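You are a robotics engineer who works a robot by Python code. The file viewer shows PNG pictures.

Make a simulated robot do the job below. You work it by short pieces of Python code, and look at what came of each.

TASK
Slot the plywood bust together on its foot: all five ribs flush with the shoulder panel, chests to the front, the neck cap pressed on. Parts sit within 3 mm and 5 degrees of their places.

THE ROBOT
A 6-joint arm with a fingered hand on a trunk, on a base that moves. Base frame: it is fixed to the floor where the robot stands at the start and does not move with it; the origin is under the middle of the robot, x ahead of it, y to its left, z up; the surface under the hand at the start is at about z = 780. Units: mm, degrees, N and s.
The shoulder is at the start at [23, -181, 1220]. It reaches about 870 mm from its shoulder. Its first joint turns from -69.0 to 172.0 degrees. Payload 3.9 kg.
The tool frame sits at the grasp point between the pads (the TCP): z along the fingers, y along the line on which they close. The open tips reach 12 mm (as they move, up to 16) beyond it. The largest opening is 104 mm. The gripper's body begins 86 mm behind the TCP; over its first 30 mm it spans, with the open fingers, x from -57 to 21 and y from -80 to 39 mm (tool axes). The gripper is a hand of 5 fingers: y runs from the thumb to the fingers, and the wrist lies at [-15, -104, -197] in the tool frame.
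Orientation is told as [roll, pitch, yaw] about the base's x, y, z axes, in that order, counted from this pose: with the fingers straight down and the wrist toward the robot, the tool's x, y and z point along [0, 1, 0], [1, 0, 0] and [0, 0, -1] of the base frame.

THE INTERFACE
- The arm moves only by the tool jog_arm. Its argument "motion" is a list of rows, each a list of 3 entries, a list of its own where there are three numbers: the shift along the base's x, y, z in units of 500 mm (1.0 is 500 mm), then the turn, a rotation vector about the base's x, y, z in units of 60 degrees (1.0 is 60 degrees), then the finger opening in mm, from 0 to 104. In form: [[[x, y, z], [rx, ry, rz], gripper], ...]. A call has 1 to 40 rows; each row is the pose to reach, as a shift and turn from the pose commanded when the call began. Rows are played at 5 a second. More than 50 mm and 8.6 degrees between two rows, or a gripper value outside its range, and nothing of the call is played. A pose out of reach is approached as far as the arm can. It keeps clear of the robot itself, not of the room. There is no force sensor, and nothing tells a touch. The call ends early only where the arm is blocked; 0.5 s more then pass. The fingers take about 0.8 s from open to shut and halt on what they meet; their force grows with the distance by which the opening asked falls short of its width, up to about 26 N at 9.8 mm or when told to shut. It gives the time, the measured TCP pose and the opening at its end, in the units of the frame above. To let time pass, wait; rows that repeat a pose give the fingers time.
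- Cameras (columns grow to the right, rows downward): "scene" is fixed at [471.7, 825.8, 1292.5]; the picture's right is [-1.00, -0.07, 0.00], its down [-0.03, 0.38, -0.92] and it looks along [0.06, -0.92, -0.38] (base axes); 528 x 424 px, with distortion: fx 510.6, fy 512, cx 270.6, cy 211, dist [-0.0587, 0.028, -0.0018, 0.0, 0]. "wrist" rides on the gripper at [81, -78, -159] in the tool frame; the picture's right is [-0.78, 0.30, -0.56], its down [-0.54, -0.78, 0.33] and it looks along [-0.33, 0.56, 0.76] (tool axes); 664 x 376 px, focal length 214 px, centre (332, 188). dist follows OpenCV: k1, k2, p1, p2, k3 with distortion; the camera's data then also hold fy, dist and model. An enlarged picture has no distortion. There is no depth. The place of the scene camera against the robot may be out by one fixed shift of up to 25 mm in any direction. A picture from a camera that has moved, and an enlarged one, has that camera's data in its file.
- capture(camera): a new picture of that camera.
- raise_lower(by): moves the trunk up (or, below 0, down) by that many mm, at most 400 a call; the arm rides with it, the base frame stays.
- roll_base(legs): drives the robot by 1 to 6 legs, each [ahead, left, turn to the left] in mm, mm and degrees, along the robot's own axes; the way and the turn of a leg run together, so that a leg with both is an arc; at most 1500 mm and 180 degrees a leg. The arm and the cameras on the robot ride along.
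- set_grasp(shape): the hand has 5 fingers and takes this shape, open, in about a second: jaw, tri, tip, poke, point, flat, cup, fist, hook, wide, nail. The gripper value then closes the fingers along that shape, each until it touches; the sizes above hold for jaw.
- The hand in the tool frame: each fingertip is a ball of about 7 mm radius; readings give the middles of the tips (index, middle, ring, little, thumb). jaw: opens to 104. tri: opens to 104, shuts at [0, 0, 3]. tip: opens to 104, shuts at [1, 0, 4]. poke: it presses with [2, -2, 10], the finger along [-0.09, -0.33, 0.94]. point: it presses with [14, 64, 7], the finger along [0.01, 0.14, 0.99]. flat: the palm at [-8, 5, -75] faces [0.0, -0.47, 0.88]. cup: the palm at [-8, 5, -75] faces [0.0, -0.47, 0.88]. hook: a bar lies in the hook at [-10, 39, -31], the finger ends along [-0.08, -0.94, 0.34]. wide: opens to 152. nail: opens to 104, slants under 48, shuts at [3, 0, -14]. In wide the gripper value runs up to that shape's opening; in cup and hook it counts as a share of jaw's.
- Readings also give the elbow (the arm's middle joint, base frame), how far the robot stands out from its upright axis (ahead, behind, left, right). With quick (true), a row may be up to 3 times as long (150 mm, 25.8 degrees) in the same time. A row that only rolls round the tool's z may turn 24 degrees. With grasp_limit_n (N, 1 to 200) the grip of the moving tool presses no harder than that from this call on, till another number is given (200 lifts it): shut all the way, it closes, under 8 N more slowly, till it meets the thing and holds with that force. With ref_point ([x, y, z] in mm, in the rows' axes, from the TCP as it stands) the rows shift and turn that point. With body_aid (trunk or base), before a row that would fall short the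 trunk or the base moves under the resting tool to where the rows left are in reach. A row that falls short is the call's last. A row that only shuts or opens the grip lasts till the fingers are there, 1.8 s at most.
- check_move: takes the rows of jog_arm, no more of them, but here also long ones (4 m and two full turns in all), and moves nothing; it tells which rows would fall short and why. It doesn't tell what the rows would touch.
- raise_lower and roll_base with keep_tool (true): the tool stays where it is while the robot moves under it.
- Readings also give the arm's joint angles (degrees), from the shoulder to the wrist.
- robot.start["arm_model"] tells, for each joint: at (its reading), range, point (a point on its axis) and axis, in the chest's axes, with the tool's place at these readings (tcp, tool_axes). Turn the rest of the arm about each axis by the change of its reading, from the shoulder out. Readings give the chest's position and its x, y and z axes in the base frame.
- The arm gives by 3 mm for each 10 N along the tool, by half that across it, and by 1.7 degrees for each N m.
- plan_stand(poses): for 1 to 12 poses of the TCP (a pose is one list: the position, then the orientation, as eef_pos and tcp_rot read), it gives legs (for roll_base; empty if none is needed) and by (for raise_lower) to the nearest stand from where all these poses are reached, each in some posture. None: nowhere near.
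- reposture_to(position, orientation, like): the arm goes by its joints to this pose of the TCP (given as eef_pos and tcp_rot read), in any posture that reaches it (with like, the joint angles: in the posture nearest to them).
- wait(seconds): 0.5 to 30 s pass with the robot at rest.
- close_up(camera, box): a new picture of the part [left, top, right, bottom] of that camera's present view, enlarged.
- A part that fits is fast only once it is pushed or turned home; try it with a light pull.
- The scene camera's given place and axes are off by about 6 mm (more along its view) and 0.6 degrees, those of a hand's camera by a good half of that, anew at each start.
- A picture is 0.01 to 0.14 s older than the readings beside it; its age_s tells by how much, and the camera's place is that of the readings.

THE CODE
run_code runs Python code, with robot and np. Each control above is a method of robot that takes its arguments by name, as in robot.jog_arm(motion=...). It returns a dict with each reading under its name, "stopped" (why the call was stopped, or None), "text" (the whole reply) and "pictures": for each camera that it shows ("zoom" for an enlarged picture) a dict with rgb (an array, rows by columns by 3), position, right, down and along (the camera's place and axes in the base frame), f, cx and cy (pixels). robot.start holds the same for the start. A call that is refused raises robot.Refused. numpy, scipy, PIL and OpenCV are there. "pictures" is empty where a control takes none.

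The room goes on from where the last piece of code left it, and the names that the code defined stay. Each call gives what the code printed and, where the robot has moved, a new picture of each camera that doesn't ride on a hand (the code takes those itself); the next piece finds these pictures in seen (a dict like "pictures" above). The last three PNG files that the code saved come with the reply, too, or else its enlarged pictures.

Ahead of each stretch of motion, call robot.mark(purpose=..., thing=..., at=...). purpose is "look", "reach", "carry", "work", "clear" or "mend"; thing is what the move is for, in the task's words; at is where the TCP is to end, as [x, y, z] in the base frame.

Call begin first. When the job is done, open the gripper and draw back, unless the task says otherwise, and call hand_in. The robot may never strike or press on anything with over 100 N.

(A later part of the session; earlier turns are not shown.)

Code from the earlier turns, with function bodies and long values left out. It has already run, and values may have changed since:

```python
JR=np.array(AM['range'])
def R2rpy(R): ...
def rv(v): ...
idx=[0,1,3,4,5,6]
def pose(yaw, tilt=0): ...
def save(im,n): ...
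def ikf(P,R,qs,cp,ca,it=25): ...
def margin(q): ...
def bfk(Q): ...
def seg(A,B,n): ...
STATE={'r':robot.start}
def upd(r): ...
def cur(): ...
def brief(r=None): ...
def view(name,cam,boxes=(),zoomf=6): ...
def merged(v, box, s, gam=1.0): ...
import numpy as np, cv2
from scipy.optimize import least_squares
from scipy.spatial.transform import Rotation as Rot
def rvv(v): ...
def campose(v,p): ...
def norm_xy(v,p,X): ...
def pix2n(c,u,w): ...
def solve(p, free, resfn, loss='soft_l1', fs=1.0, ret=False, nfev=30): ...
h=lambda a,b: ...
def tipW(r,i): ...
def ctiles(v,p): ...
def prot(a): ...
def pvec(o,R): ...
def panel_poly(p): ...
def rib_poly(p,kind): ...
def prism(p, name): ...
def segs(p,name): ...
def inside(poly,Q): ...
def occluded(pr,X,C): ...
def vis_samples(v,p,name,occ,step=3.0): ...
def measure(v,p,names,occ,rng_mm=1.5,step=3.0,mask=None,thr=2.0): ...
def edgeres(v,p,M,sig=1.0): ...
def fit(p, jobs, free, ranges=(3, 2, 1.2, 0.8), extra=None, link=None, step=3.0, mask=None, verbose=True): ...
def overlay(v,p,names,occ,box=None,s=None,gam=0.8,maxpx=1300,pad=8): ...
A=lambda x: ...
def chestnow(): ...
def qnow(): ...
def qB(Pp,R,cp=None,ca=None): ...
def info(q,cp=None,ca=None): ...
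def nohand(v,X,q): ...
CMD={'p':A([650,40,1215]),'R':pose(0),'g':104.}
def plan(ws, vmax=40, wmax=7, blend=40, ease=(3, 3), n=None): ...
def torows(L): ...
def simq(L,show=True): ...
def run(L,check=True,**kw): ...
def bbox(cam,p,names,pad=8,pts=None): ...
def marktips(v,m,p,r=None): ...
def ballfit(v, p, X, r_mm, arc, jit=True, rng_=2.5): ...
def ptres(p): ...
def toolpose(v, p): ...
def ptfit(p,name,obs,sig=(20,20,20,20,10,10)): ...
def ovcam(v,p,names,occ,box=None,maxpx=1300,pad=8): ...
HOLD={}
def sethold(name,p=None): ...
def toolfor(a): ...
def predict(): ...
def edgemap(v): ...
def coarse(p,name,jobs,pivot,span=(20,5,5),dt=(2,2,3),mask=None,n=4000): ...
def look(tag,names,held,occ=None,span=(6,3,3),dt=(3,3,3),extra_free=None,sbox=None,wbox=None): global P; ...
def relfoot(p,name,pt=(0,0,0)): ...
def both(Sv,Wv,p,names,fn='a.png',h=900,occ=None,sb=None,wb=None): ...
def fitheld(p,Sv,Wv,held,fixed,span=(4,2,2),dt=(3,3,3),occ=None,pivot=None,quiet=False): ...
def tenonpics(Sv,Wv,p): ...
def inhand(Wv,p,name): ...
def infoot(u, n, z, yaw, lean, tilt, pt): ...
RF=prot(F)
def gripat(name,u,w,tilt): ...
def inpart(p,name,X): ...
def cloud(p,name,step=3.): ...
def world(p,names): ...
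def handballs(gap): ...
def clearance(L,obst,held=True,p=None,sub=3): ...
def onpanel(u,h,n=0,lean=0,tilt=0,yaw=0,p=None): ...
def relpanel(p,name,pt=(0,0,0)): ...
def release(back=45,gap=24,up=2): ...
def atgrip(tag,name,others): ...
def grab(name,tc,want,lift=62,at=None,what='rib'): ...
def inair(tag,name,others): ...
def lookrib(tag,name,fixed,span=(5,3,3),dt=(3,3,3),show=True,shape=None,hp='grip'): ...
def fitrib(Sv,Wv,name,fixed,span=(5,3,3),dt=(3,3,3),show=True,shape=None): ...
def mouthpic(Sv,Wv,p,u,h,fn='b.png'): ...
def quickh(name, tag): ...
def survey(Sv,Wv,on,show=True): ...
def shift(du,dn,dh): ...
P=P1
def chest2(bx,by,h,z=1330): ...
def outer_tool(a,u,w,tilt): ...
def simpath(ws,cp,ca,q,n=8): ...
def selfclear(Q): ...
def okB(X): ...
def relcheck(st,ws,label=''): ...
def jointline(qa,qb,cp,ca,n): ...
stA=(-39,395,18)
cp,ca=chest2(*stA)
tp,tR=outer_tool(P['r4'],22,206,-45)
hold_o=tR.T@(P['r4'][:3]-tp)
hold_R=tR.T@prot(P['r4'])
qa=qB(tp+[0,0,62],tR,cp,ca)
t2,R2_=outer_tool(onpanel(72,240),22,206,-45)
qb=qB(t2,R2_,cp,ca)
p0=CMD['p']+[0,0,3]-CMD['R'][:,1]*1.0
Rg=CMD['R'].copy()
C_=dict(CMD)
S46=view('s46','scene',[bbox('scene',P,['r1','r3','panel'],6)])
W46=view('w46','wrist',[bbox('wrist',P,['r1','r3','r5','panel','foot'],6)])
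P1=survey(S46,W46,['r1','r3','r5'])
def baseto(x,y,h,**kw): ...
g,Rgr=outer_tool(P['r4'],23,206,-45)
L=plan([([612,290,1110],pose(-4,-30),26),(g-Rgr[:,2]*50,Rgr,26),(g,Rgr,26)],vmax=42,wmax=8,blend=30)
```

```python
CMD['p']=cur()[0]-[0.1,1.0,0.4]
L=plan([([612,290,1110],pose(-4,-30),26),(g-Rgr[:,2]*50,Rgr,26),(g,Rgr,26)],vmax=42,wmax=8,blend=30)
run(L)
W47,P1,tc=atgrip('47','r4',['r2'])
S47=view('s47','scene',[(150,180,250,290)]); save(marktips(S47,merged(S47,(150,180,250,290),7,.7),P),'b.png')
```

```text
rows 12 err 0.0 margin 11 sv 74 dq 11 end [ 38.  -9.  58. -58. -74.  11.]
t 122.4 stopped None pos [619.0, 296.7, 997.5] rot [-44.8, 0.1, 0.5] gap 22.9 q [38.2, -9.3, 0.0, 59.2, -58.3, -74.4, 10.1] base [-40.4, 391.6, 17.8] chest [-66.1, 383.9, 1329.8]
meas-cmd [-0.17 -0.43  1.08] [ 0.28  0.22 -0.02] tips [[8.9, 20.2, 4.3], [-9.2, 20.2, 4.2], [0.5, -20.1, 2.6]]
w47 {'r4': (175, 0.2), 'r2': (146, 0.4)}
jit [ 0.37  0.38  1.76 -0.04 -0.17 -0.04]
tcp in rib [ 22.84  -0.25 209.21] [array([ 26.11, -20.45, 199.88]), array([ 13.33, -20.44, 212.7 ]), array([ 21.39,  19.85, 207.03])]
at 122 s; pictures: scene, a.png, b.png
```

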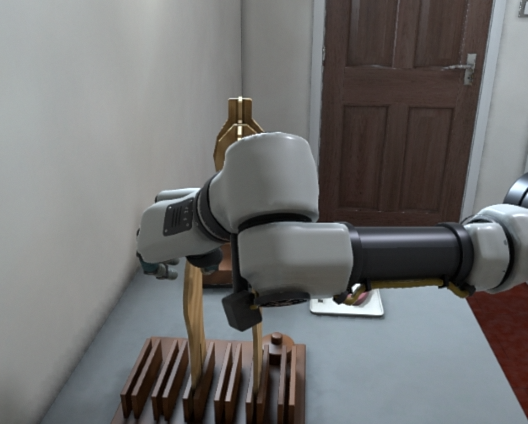

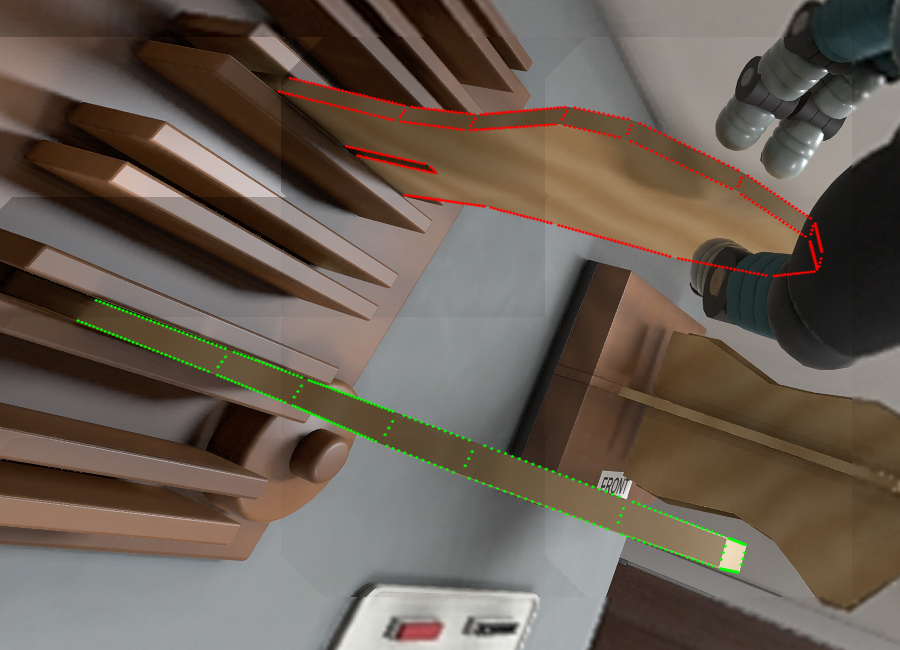

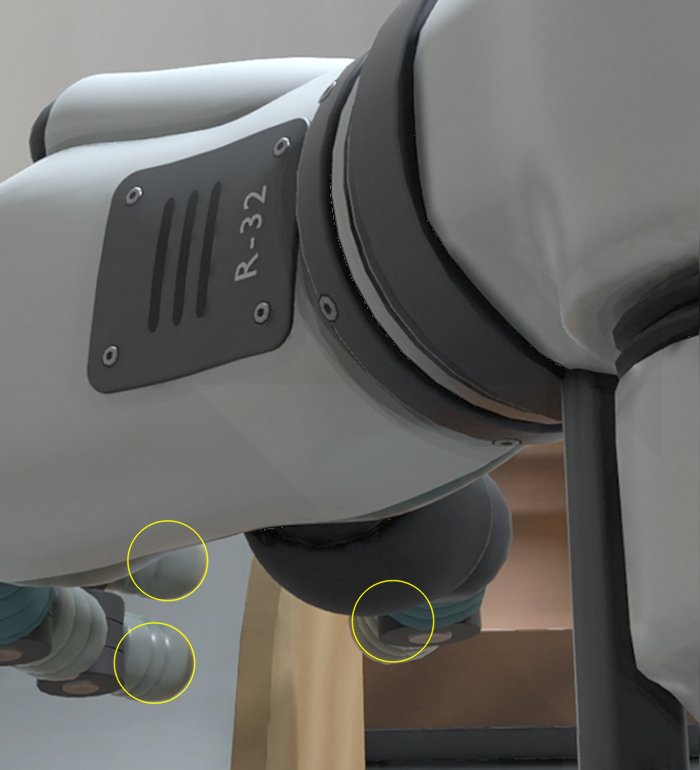

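```python
grab('r4',tc,(23.3,-2.2,206.5),at=[585,-60,1048],what='outer rib')
S48,W48,P1=inair('48','r4',['r2'])
```

```text
shift [ 1.95  0.47 -2.71]
t 123.9 stopped None pos [621.6, 298.6, 993.9] rot [-44.8, 0.1, 0.5] gap 0.5 q [38.6, -9.3, 0.0, 57.9, -58.4, -73.9, 10.9] base [-40.4, 391.6, 17.8] chest [-66.2, 384.0, 1329.8]
meas-cmd [0.48 1.   0.19] [ 0.28  0.22 -0.02] tips [[9.4, 7.8, 5.6], [-9.1, 8.3, 3.8], [0.1, -10.1, 2.9]]
rows 6 err 0.0 margin 13 sv 81 dq 2 end [ 42. -10.  64. -57. -79.   3.]
t 125.6 stopped None pos [621.9, 299.1, 1057.3] rot [-44.8, 0.1, 0.6] gap 0.0 q [41.8, -10.2, 0.0, 64.3, -57.2, -79.8, 3.1] base [-40.4, 391.6, 17.8] chest [-66.0, 384.0, 1329.8]
meas-cmd [0.78 1.5  1.59] [0.28 0.22 0.08] tips [[8.2, 6.8, 5.1], [-9.1, 8.3, 3.8], [1.0, -9.3, 3.2]]
coarse [-0.76  1.86 -1.81  1.94 -2.13 -2.47] 0.382
s48 {'r4': (276, 0.19)}
w48 {'r4': (256, 0.23), 'r2': (235, 0.46)}
[619.8  273.85 852.45  90.52  -0.11   0.08] -> [614.2  281.37 851.36  89.92   1.76  -1.98] [0.1  0.44 0.36 0.04 0.03 0.12]
tips in rib [array([ 26.7 ,  -7.94, 198.06]), array([ 15.81,  -9.12, 211.61]), array([ 22.95,   8.33, 204.07])]
at 126 s; pictures: scene, a.png
```

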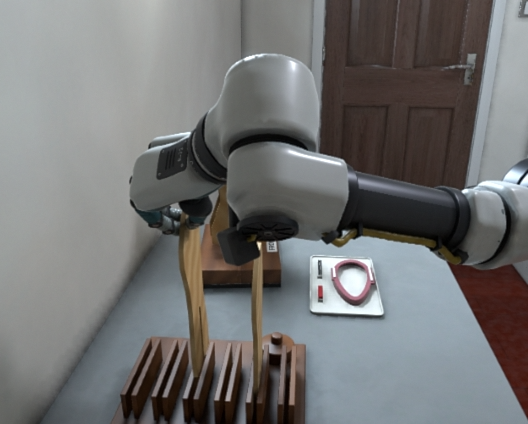

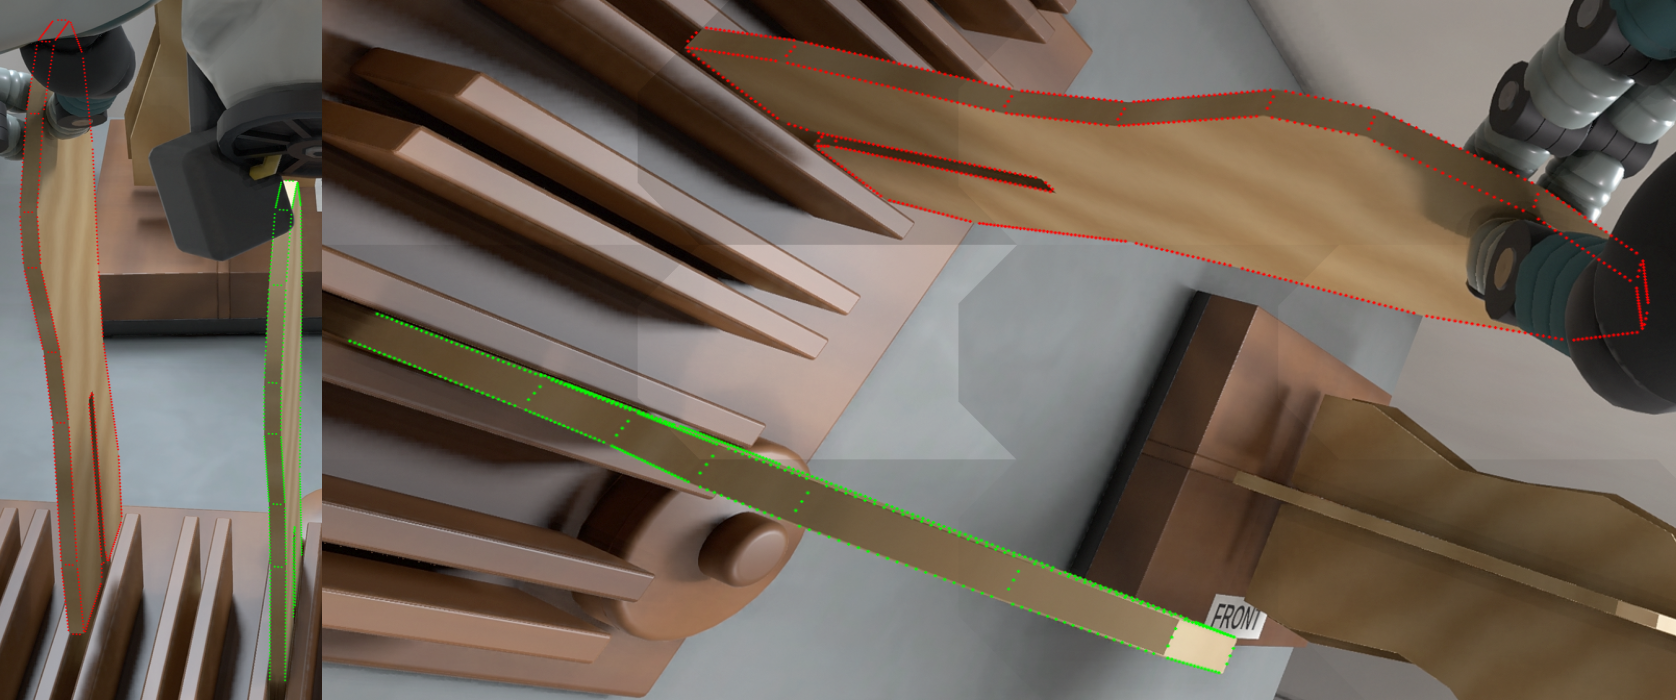

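```python
P=P1; sethold('r4')
def score_ws(ws,cp,ca,q,n=4):
    T=[(CMD['p'],CMD['R'])]+[toolfor(a) for a in ws]; m=1e9
    for a,b in zip(T[:-1],T[1:]):
        for pp,RR in seg(a,b,n):
            q,e=ikf(pp,RR,q,cp,ca,12); J=bfk(q[None])[2][0]
            m=min(m,np.linalg.svd(J,compute_uv=False)[-1]*(1 if np.linalg.det(J)<0 else -1)-e*3,margin(q)*2.2)
    return m
cp,ca=chestnow(); end=[onpanel(80,252,tilt=.6),onpanel(73,238,n=-2,tilt=.6)]
for c in ([[615,215,905,108,0,0],[585,120,975,142,0,0],[590,25,1070,172,0,0]],[[610,205,900,105,0,0],[570,110,960,140,0,0],[575,25,1060,170,0,0]],[[612,205,900,110,0,0],[580,110,960,150,0,0],[595,30,1070,178,0,0]],[[605,200,895,105,5,-3],[560,110,950,140,6,-6],[580,25,1055,172,3,-4]]):
    print(round(score_ws(c+end,cp,ca,qnow()),1))
    L=plan([(*toolfor(a),0) for a in c+end],vmax=36,wmax=7,blend=40,ease=(3,4)); simq(L); clearance(L,['panel','r1','r3','r2'])
```

```text
-249.6
rows 18 err 96.6 margin 14 sv 15 dq 40 end [  44.   78.   65.  111.  -90. -110.]
{('part', 'panel'): (10.5, 17), ('part', 'r1'): (29.4, 17)}
-435.1
rows 18 err 126.9 margin 14 sv 3 dq 50 end [  44.   78.   65.  111.  -90. -110.]
{('part', 'panel'): (10.5, 17), ('part', 'r1'): (29.4, 17)}
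-303.8
rows 19 err 111.1 margin 14 sv 0 dq 37 end [  44.   78.   65.  111.  -90. -110.]
{('part', 'panel'): (10.5, 18), ('part', 'r1'): (29.4, 18)}
-150.7
rows 19 err 48.9 margin 14 sv 1 dq 53 end [  44.   78.   65.  111.  -90. -110.]
{('part', 'panel'): (10.5, 18), ('part', 'r1'): (29.4, 18)}
at 126 s; pictures: none, as the robot has not moved
```

```python
def optpath(qa,qb,cp,ca,part_ok,N=14,svmin=24,mmin=9,wup=1.0,iters=60,init=None):
    # joint path with a smooth tool path, upright part, margins ; part_ok(o,R)-> residual array
    Q0=np.linspace(qa,qb,N+1)[1:-1][:,idx] if init is None else init
    def unpack(x):
        Q=np.zeros((N+1,7)); Q[0]=qa;Q[-1]=qb; Q[1:-1][:,idx]=x.reshape(-1,6); return Q
    def res(x):
        Q=unpack(x); p,r,J=bfk(Q); p=p@ca.T+cp; r=ca@r
        o=p+r@HOLD['o']; R=r@HOLD['R']; sv=np.linalg.svd(J,compute_uv=False)[:,-1]*-np.sign(np.linalg.det(J))
        mg=np.minimum(Q[:,idx]-JR[idx,0],JR[idx,1]-Q[:,idx])
        return np.concatenate([(np.diff(Q[:,idx],2,axis=0)*0.5).ravel(),(np.diff(p,2,axis=0)*0.25).ravel(),(np.diff(p,axis=0)*0.05).ravel(),(np.diff(Q[:,idx],axis=0)*0.08).ravel(),
            (R[:,:2,2]*57.3*0.35*wup).ravel(),np.maximum(svmin-sv,0)*1.5,(np.maximum(mmin-mg,0)*2).ravel(),part_ok(o,R,p)])
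    s=least_squares(res,Q0.ravel(),max_nfev=iters); Q=unpack(s.x); p,r,J=bfk(Q); p=p@ca.T+cp; r=ca@r
    sv=np.linalg.svd(J,compute_uv=False)[:,-1]
    for q,a,b,v in zip(Q,p,r,sv): print(q[idx].round(0),pvec(a+b@HOLD['o'],b@HOLD['R']).round(0),round(v))
    return list(zip(p,r))
def ok1(o,R,p):
    # high enough over rack and bust, and clear of the rib that stays in the rack
    need=np.interp(o[:,1],[-60,-20,30,90,200,285],[1078,1090,1060,900,875,850])
    return np.r_[np.maximum(need-o[:,2],0)*.5,np.maximum(600-o[:,0],0)*(o[:,1]>170)*.3,np.maximum(o[:,0]-720,0)*.3]
tE=toolfor(end[0]); qb=qB(*tE); qa,_=ikf(CMD['p'],CMD['R'],qnow(),cp,ca)
T=optpath(qa,qb,cp,ca,ok1)
```

```text
[ 42. -10.  64. -57. -79.   3.] [614. 281. 851.  90.   2.  -2.] 88
[ 41.  -6.  71. -49. -77.  -7.] [634. 253. 874.  97.   2.  -2.] 93
[ 41.  -1.  77. -39. -75. -17.] [654. 224. 897. 104.   1.  -2.] 95
[ 41.   5.  82. -28. -75. -26.] [674. 197. 920. 111.   0.  -1.] 97
[ 41.  11.  86. -16. -75. -34.] [690. 172. 942. 119.  -0.  -1.] 98
[ 42.  18.  89.  -2. -75. -41.] [703. 148. 963. 127.  -1.  -0.] 97
[ 42.  26.  91.  12. -76. -47.] [711. 125. 984. 135.  -0.   0.] 92
[ 43.  34.  91.  27. -76. -53.] [ 712.  103. 1005.  142.    0.    0.] 84
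[ 44.  42.  90.  41. -76. -59.] [ 708.   81. 1024.  150.    1.   -0.] 74
[ 45.  49.  88.  55. -77. -66.] [ 699.   60. 1041.  157.    1.   -1.] 63
[ 46.  56.  85.  69. -78. -73.] [ 685.   40. 1056.  164.    1.   -1.] 53
[ 47.  63.  81.  81. -80. -81.] [ 667.   19. 1069.  170.    1.   -1.] 44
[ 47.  68.  77.  92. -83. -90.] [ 646.   -3. 1080.  176.    0.   -1.] 37
[ 46.  74.  72. 102. -86. -98.] [ 625.  -27. 1088. -178.    0.    0.] 30
[  45.   79.   67.  111.  -90. -107.] [ 603.  -48. 1094. -173.    0.    2.] 23
at 126 s; pictures: none, as the robot has not moved
```

```python
L=plan([(a,b,0) for a,b in T[1:]]+[(*toolfor(end[1]),0)],vmax=36,wmax=7,blend=24,ease=(3,4)); clearance(L,['panel','r1','r3','r2','rail3','rail4','rail5'])
run(L)
P['r4']=predict()
# keep the panel's estimate tied to its mortise
def tiepanel(p):
    a=relfoot(p,'panel'); d=RF@[-a[0],0,20.75-a[2]]
    for n in ['panel']+ON: p[n]=p[n]+np.r_[d,0,0,0]
ON=['r5','r1','r3']; tiepanel(P)
S49,W49,P1=lookrib('49','r4',['panel','foot','r1','r3'],shape='sho'); print(P1['sho'].round(1).tolist())
mouthpic(S49,W49,P1,72,230)
```

```text
{('part', 'rail3'): (21.7, 0), ('part', 'panel'): (10.5, 18), ('part', 'r1'): (29.4, 18)}
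rows 19 err 0.0 margin 14 sv 23 dq 13 end [  44.   78.   65.  111.  -90. -110.]
t 130.0 stopped None pos [577.0, -57.2, 1283.5] rot [-48.7, -1.8, 97.6] gap 0.2 q [40.8, 80.3, 0.0, 68.0, 113.6, -87.0, -108.1] base [-40.4, 391.6, 17.8] chest [-65.0, 379.8, 1329.9]
meas-cmd [-0.3   0.52  0.12] [-0.    0.03 -0.15] tips [[8.2, 6.8, 5.1], [-9.2, 7.1, 4.0], [1.0, -9.3, 3.2]]
coarse [-2.06 -0.26 -0.22  3.42  2.91 -0.08] 0.257
s49 {'r4': (251, 0.18), 'panel': (352, 0.86), 'foot': (168, 0.42), 'r1': (328, 0.53), 'r3': (208, 0.28)}
w49 {'r4': (265, 0.13), 'panel': (517, 0.2), 'foot': (31, 1.05), 'r1': (176, 0.28), 'r3': (116, 0.28)}
rel to panel [ 76.48  -4.48 237.3   -1.7   -0.43   0.21] sd [0.1  0.23 0.1  0.07 0.06 0.1 ]
panel [ 0.04  0.91 20.81  0.17 -0.87  0.04] jit [ 0.91  0.38  1.26  0.28 -0.25  0.2 ]
tips in rib [array([ 28.9,  -8. , 197.4]), array([ 18.1,  -8.4, 211.1]), array([ 24.9,   8.1, 203.6])]
[[37.3, 0.0], [39.4, 31.1], [34.4, 89.4], [38.1, 119.9], [53.0, 160.2], [51.9, 180.3], [33.8, 208.1], [11.7, 226.4], [-12.7, 225.9], [-27.4, 207.8], [-32.3, 169.7], [-27.3, 120.1], [-26.1, 89.6], [-38.5, 30.2], [-37.2, 0.0]]
at 130 s; pictures: scene, a.png, b.png
```

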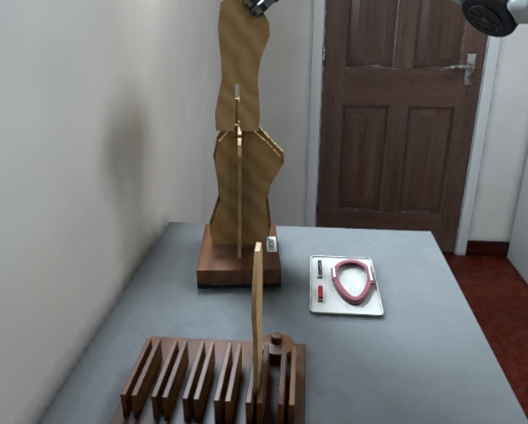

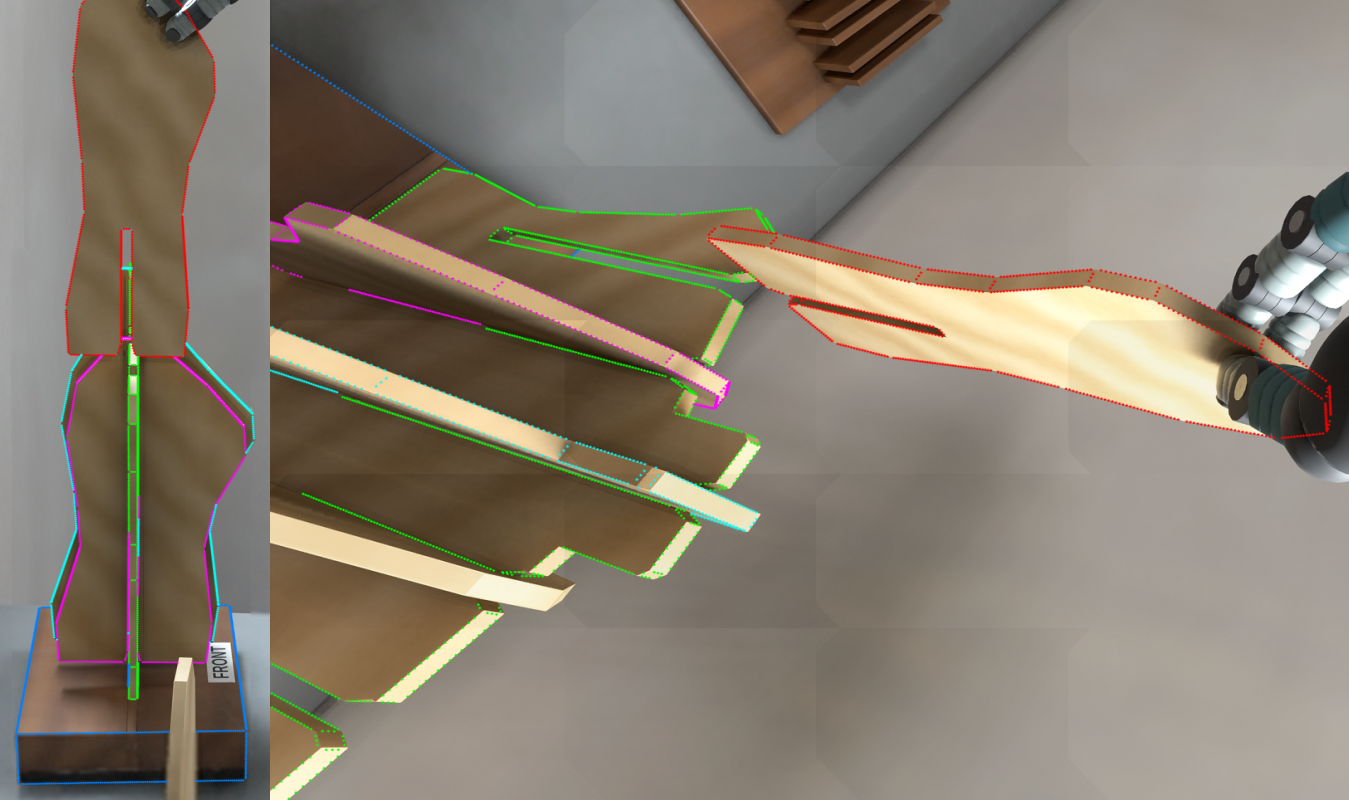

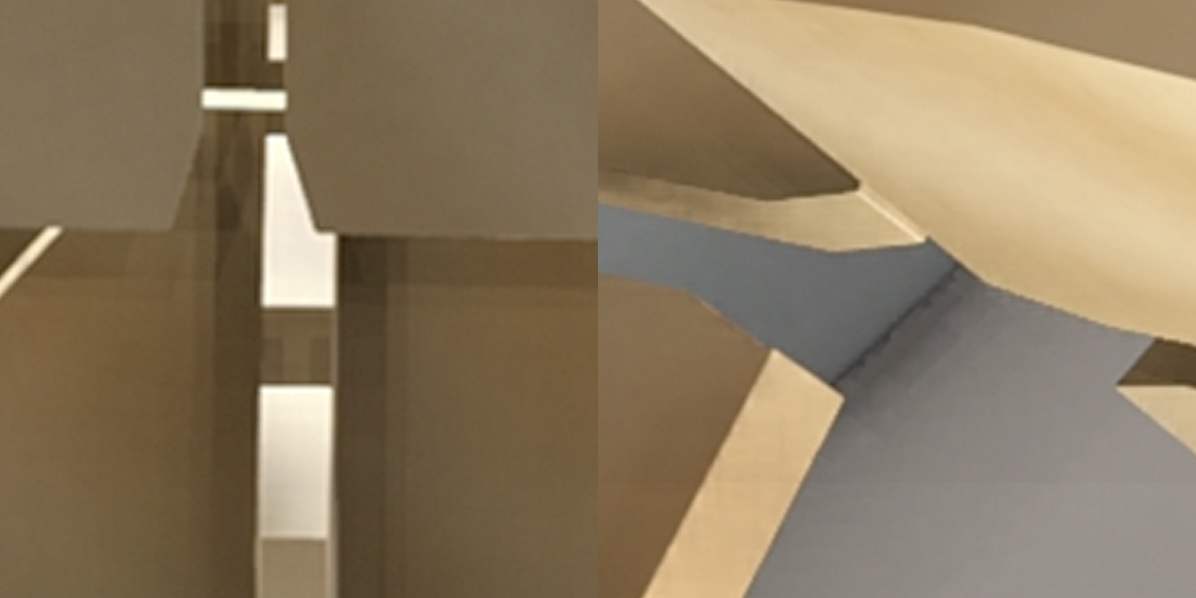

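```python
P=P1; sethold('r4')
run(plan([(*toolfor(onpanel(72,232)),0)],n=3,ease=(1,1)))
P['r4']=predict()
S50,W50,P1=lookrib('50','r4',['panel','foot','r1','r3'],span=(3,2,2),show=False)
mouthpic(S50,W50,P1,72,228)
```

```text
rows 3 err 0.0 margin 23 sv 23 dq 2 end [  44.   78.   64.  111.  -92. -111.]
t 131.6 stopped None pos [573.5, -60.6, 1278.8] rot [-48.5, -1.5, 99.2] gap 0.2 q [41.9, 79.5, 0.0, 66.4, 113.1, -89.5, -110.2] base [-40.4, 391.6, 17.8] chest [-64.9, 379.7, 1329.9]
meas-cmd [-0.71  1.34  0.68] [ 0.14  0.03 -0.24] tips [[8.2, 6.8, 5.1], [-9.2, 7.1, 4.0], [1.0, -9.3, 3.2]]
coarse [-0.09  0.17  0.05 -0.35  0.46 -0.33] 0.195
s50 {'r4': (235, 0.15), 'panel': (407, 0.85), 'foot': (168, 0.43), 'r1': (314, 0.54), 'r3': (203, 0.26)}
w50 {'r4': (266, 0.15), 'panel': (527, 0.23), 'foot': (36, 0.46), 'r1': (194, 0.24), 'r3': (129, 0.31)}
rel to panel [ 71.86   0.1  231.72  -0.06   0.18   0.02] sd [0.06 0.21 0.08 0.06 0.05 0.03]
panel [ 0.11  0.98 20.85  0.12 -0.88  0.05] jit [ 1.06  0.8  -1.44  0.29 -0.24  0.25]
tips in rib [array([ 28.9,  -8.8, 195.7]), array([ 18.1,  -9.1, 209.3]), array([ 24.8,   7.4, 201.7])]
at 132 s; pictures: scene, b.png
```

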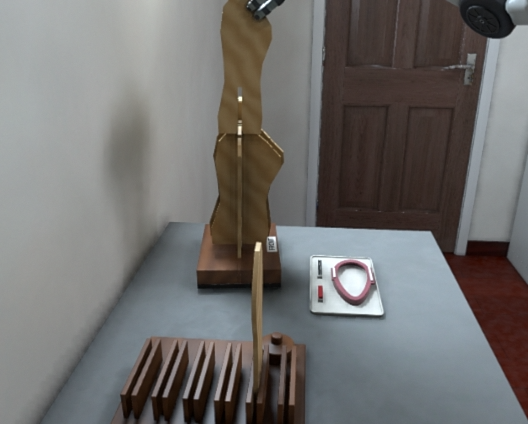

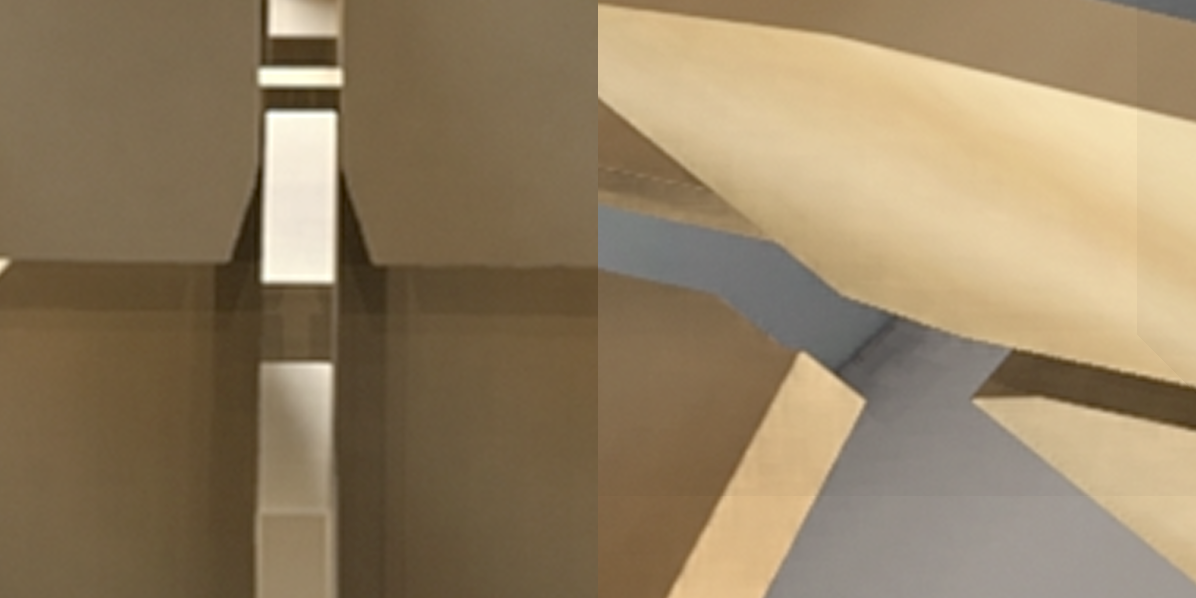

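```python
P=P1; sethold('r4')
robot.mark(purpose='work',thing='outer rib into the panel',at=[578,-61,1047])
run(plan([shift(0,0,-17)],n=4,ease=(1,1)))
P['r4']=predict(); d=quickh('r4','51')
if abs(d)<2.5:
    run(plan([shift(0,0,-60)],vmax=18,ease=(2,2))); P['r4']=predict()
S52,W52,P1=lookrib('52','r4',['panel','foot','r1','r3'],span=(3,2,3),dt=(3,3,10))
print('slot end',relpanel(P1,'r4',(0,0,80)))
```

```text
rows 4 err 0.0 margin 24 sv 22 dq 2 end [  38.   80.   65.  115.  -88. -114.]
t 132.8 stopped None pos [575.1, -59.1, 1261.2] rot [-48.5, -1.6, 99.2] gap 0.2 q [35.4, 81.9, 0.0, 66.8, 118.1, -85.3, -112.8] base [-40.4, 391.6, 17.8] chest [-65.0, 379.6, 1329.9]
meas-cmd [0.61 2.79 0.08] [ 0.24  0.05 -0.24] tips [[8.2, 6.8, 5.1], [-9.2, 7.1, 4.0], [1.0, -9.3, 3.2]]
coarse [ 0.05 -0.   -0.   -0.31 -0.01 -0.67] 0.142
seen [ 71.99   0.46 214.03  -0.01   0.24  -0.04] expected [ 71.86   0.1  214.72  -0.06   0.18   0.02]
rows 6 err 0.0 margin 28 sv 19 dq 5 end [  21.   84.   65.  127.  -77. -123.]
t 134.5 stopped None pos [577.2, -61.0, 1201.0] rot [-48.6, -1.7, 99.4] gap 0.1 q [18.0, 86.2, 0.0, 66.1, 130.8, -75.0, -123.0] base [-40.4, 391.6, 17.8] chest [-65.1, 379.6, 1329.9]
meas-cmd [ 1.73  0.7  -0.13] [ 0.36 -0.04 -0.05] tips [[8.2, 6.8, 5.1], [-9.3, 7.6, 4.2], [-0.6, -8.1, 3.1]]
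coarse [ 0.8   1.02 -0.11  0.64  0.57 -0.67] 0.212
s52 {'r4': (324, 0.44), 'panel': (291, 0.69), 'foot': (160, 0.37), 'r1': (309, 0.54), 'r3': (225, 0.28)}
w52 {'r4': (217, 0.12), 'panel': (488, 0.26), 'foot': (72, 0.28), 'r1': (236, 0.18), 'r3': (200, 0.32)}
rel to panel [ 69.11  -0.32 154.02   0.82   1.18  -0.1 ] sd [0.06 0.16 0.07 0.06 0.05 0.03]
panel [ 0.19  0.98 20.86 -0.15 -0.93  0.04] jit [-0.12  1.87 -1.47  0.24 -0.34 -0.12]
tips in rib [array([ 27.7,  -7.5, 195.8]), array([ 16.7,  -7.9, 209.4]), array([ 22.9,   7.7, 202.9])]
slot end [ 70.76  -0.43 234.     0.82   1.18  -0.1 ]
at 135 s; pictures: scene, a.png
```

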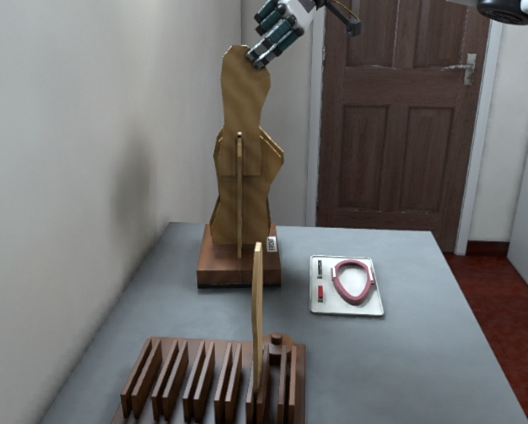

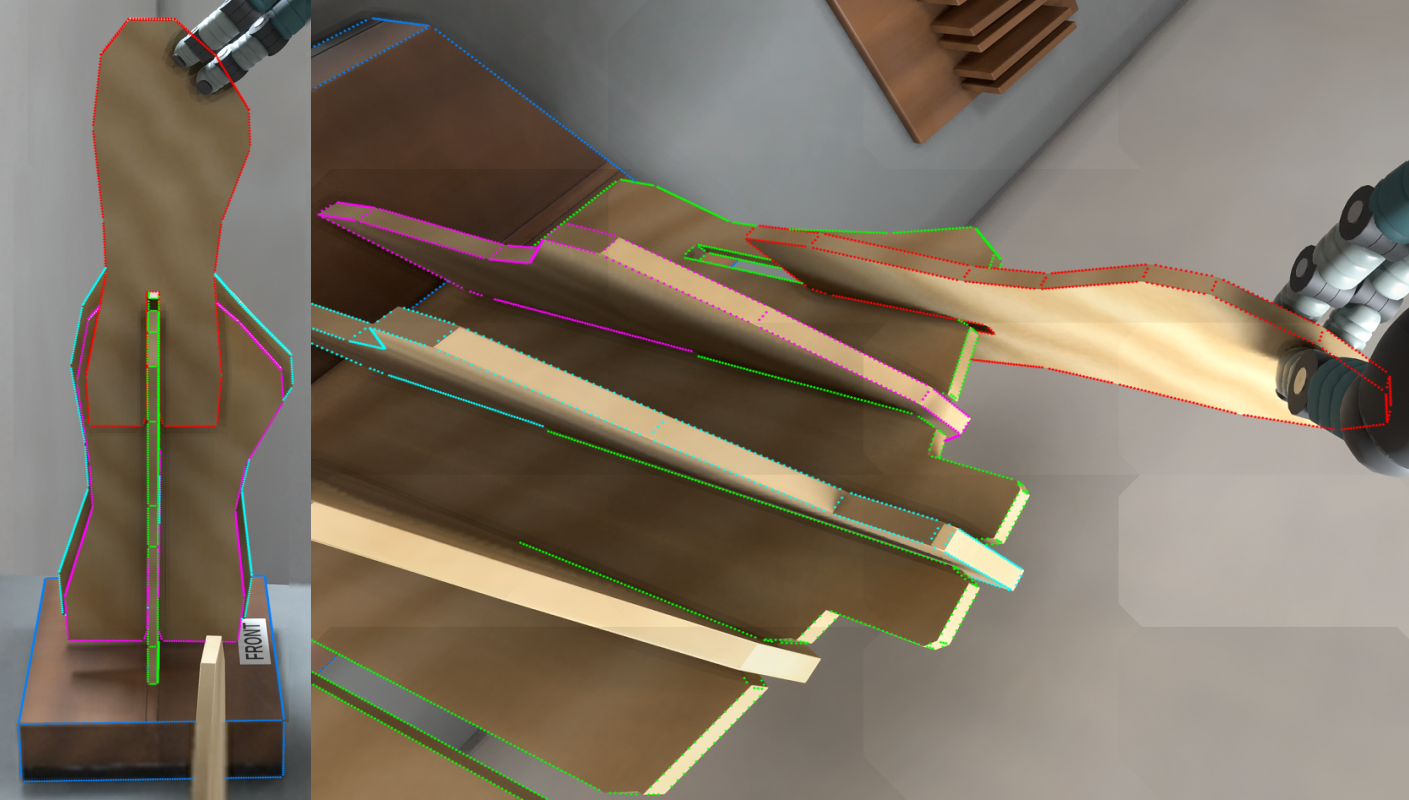

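```python
P=P1; sethold('r4')
L=[(*toolfor(onpanel(72+du,h,n=-.2,lean=ln,yaw=yw)),0) for h,du,ln,yw in ((152,-1.2,.5,.4),(148,0,0,0),(142,0,0,0),(136,0,0,0))]
run(L); P['r4']=predict(); d=quickh('r4','53')
if abs(d)<2.5:
    run(plan([shift(0,0,-48)],vmax=16,ease=(1,2))); P['r4']=predict()
S54,W54,P1=lookrib('54','r4',['panel','foot','r1','r3'],span=(3,2,3),dt=(3,3,10),show=False)
mouthpic(S54,W54,P1,72,84)
```

```text
rows 4 err 0.0 margin 33 sv 18 dq 2 end [  17.   85.   64.  131.  -75. -125.]
t 136.0 stopped None pos [575.6, -61.6, 1183.0] rot [-48.5, -2.3, 98.6] gap 0.2 q [13.6, 86.9, 0.0, 65.6, 134.6, -72.4, -125.5] base [-40.4, 391.6, 17.8] chest [-65.1, 379.6, 1329.9]
meas-cmd [ 0.15  1.03 -0.07] [-0.26  0.1  -0.04] tips [[8.2, 6.8, 5.1], [-9.3, 7.6, 4.2], [-0.6, -8.1, 3.1]]
coarse [ 0.05 -0.02 -0.06 -0.35  0.17  1.01] 0.141
seen [ 72.34   0.26 136.68   0.06   0.08  -0.03] expected [ 72.   -0.2 136.    0.    0.    0. ]
rows 5 err 0.0 margin 32 sv 19 dq 3 end [  13.   81.   62.  131.  -73. -130.]
t 138.1 stopped None pos [576.1, -61.8, 1134.8] rot [-48.5, -2.3, 98.6] gap 0.2 q [9.9, 83.7, 0.0, 64.3, 134.7, -70.1, -130.2] base [-40.4, 391.6, 17.8] chest [-65.1, 379.6, 1329.9]
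meas-cmd [-0.18  0.67 -0.28] [-0.26  0.1  -0.04] tips [[8.2, 6.8, 5.1], [-9.3, 7.6, 4.2], [-0.6, -8.1, 3.1]]
coarse [-0.07  0.23  0.33 -1.37 -0.17 -0.57] 0.351
s54 {'r4': (281, 0.35), 'panel': (268, 0.45), 'foot': (161, 0.41), 'r1': (262, 0.53), 'r3': (200, 0.25)}
w54 {'r4': (178, 0.22), 'panel': (380, 0.25), 'foot': (95, 0.4), 'r1': (233, 0.22), 'r3': (257, 0.4)}
rel to panel [71.2  -0.02 87.6   0.22  0.39  0.22] sd [0.06 0.12 0.07 0.09 0.05 0.03]
panel [ 0.27  0.92 20.88 -0.18 -0.97  0.05] jit [-0.47  2.29 -0.91  0.22 -0.25 -0.01]
tips in rib [array([ 29.1,  -7.8, 196.4]), array([ 18. ,  -8.3, 210. ]), array([ 24.3,   7.3, 203.5])]
at 138 s; pictures: scene, b.png
```

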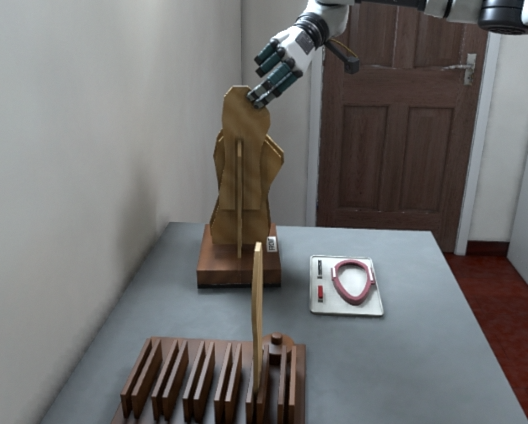

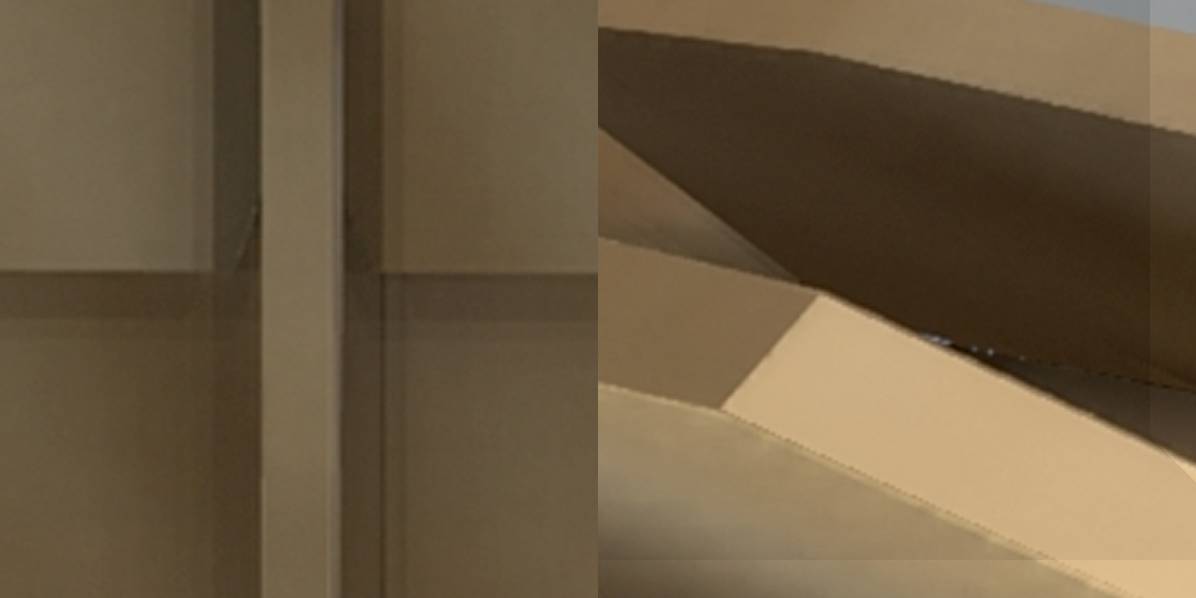

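```python
P=P1; sethold('r4')
run(plan([shift(0,0,-18)],n=3,ease=(1,1))); P['r4']=predict(); d=quickh('r4','55')
L=plan([shift(0,0.3,-72.5)],vmax=14,ease=(1,3)); clearance(L,['panel','r1','r3'],held=False)
if abs(d)<2.5:
    run(plan([shift(0,0.2,-45)],vmax=15,ease=(1,2))); P['r4']=predict()
S56,W56,P1=lookrib('56','r4',['panel','foot','r1','r3'],span=(3,2,3),dt=(3,3,10))
```

```text
rows 3 err 0.0 margin 33 sv 23 dq 4 end [  13.   79.   62.  130.  -72. -131.]
t 139.1 stopped None pos [575.7, -60.9, 1116.8] rot [-48.5, -2.6, 98.6] gap 1.2 q [9.9, 81.6, 0.0, 63.6, 133.3, -70.0, -131.4] base [-40.4, 391.6, 17.8] chest [-65.0, 379.6, 1329.9]
meas-cmd [-0.9   1.51 -0.28] [ 0.03  0.15 -0.04] tips [[8.2, 6.8, 5.1], [-9.3, 7.6, 4.2], [-0.6, -8.1, 3.1]]
coarse [-0.08 -0.21  0.03 -0.25 -0.04 -0.22] 0.155
seen [71.94  0.09 69.6   0.01  0.49  0.25] expected [71.2  -0.02 69.6   0.22  0.39  0.22]
{('hand', 'panel'): (9.7, 5), ('hand', 'r1'): (-0.8, 7), ('hand', 'r3'): (27.0, 7)}
rows 5 err 0.0 margin 34 sv 26 dq 4 end [  15.   74.   58.  126.  -73. -135.]
t 140.5 stopped None pos [576.3, -61.5, 1073.6] rot [-48.5, -2.6, 98.6] gap 1.2 q [11.6, 75.9, 0.0, 60.6, 128.5, -70.8, -134.3] base [-40.4, 391.6, 17.8] chest [-65.0, 379.6, 1329.9]
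meas-cmd [-0.92  0.79  1.52] [ 0.03  0.15 -0.04] tips [[8.2, 6.8, 5.1], [-9.3, 7.6, 4.2], [-0.6, -8.1, 3.1]]
coarse [-0.2  -0.12  0.05 -0.29  0.2   0.22] 0.3
s56 {'r4': (296, 0.53), 'panel': (294, 0.47), 'foot': (168, 0.33), 'r1': (276, 0.46), 'r3': (293, 0.33)}
w56 {'r4': (168, 0.16), 'panel': (226, 0.28), 'foot': (120, 0.21), 'r1': (209, 0.28), 'r3': (252, 0.46)}
rel to panel [71.68 -0.14 25.27 -0.73  0.11  0.41] sd [0.06 0.11 0.07 0.16 0.05 0.03]
panel [ 0.28  0.87 20.89 -0.11 -0.98  0.09] jit [-0.14  3.    0.27  0.15 -0.22 -0.03]
tips in rib [array([ 29.1,  -8.5, 198.7]), array([ 17.9,  -9.1, 212.2]), array([ 24. ,   6.6, 205.7])]
at 141 s; pictures: scene, a.png
```

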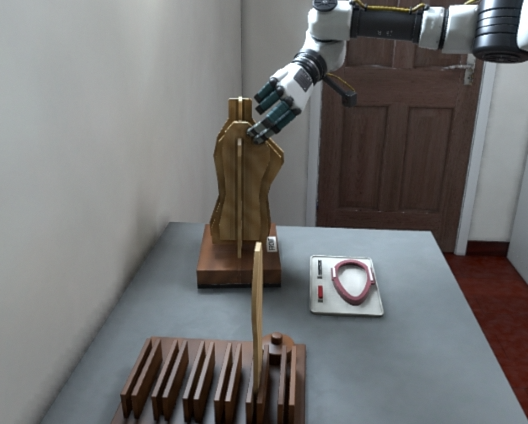

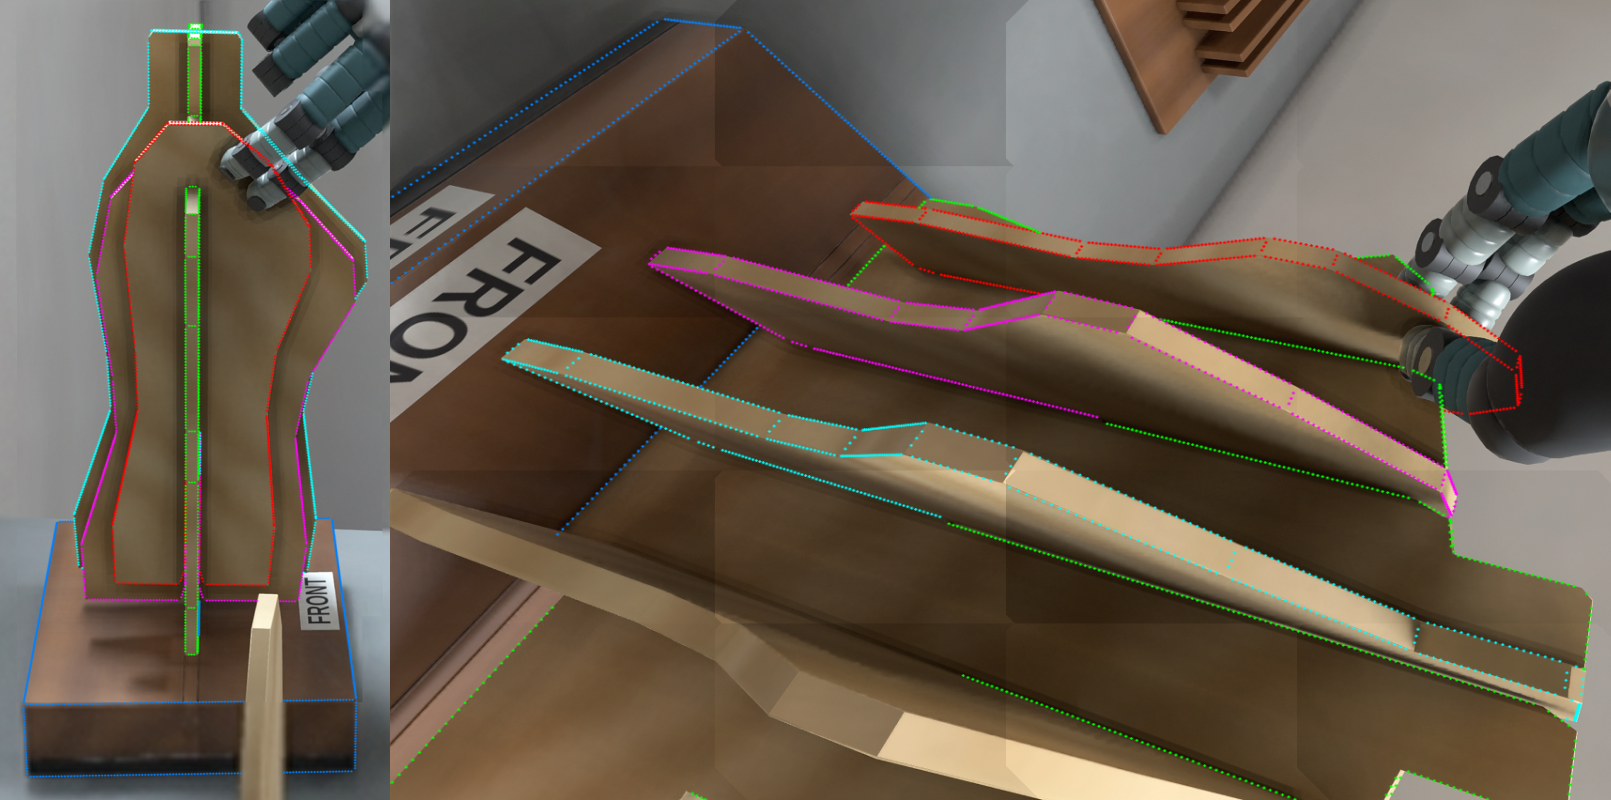

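```python
P=P1; sethold('r4')
run(plan([shift(0.3,0,-28)],vmax=10,ease=(1,2))); P['r4']=onpanel(72,0)
S57,W57,P1=lookrib('57','r4',['panel','foot','r1','r3'],span=(3,1,1),dt=(2,2,5))
```

```text
rows 5 err 0.0 margin 35 sv 30 dq 3 end [  16.   70.   55.  122.  -74. -137.]
t 142.0 stopped None pos [576.1, -61.1, 1046.2] rot [-48.6, -2.6, 98.6] gap 1.4 q [13.0, 72.3, 0.0, 58.3, 125.4, -71.4, -136.4] base [-40.4, 391.6, 17.8] chest [-68.4, 379.9, 1330.3]
meas-cmd [-1.59  0.82  2.11] [ 0.05  0.05 -0.04] tips [[8.2, 6.8, 5.1], [-9.3, 7.6, 4.2], [-0.6, -8.1, 3.1]]
coarse [-1.52 -0.42  0.52 -1.67  0.7  -0.83] 0.285
s57 {'r4': (300, 0.67), 'panel': (290, 0.54), 'foot': (165, 0.33), 'r1': (278, 0.54), 'r3': (272, 0.36)}
w57 {'r4': (169, 0.48), 'panel': (148, 0.19), 'foot': (69, 0.31), 'r1': (175, 0.44), 'r3': (259, 0.62)}
rel to panel [73.82 -0.43 -0.13 -1.59 -0.41  0.55] sd [0.06 0.11 0.08 0.15 0.06 0.03]
panel [ 0.24  0.92 20.82 -0.11 -1.06  0.23] jit [1.23 3.02 3.63 0.01 0.61 0.05]
tips in rib [array([ 28.8,  -7.7, 197.8]), array([ 17.4,  -8.6, 211.1]), array([ 23.3,   7.2, 204.9])]
at 142 s; pictures: scene, a.png
```

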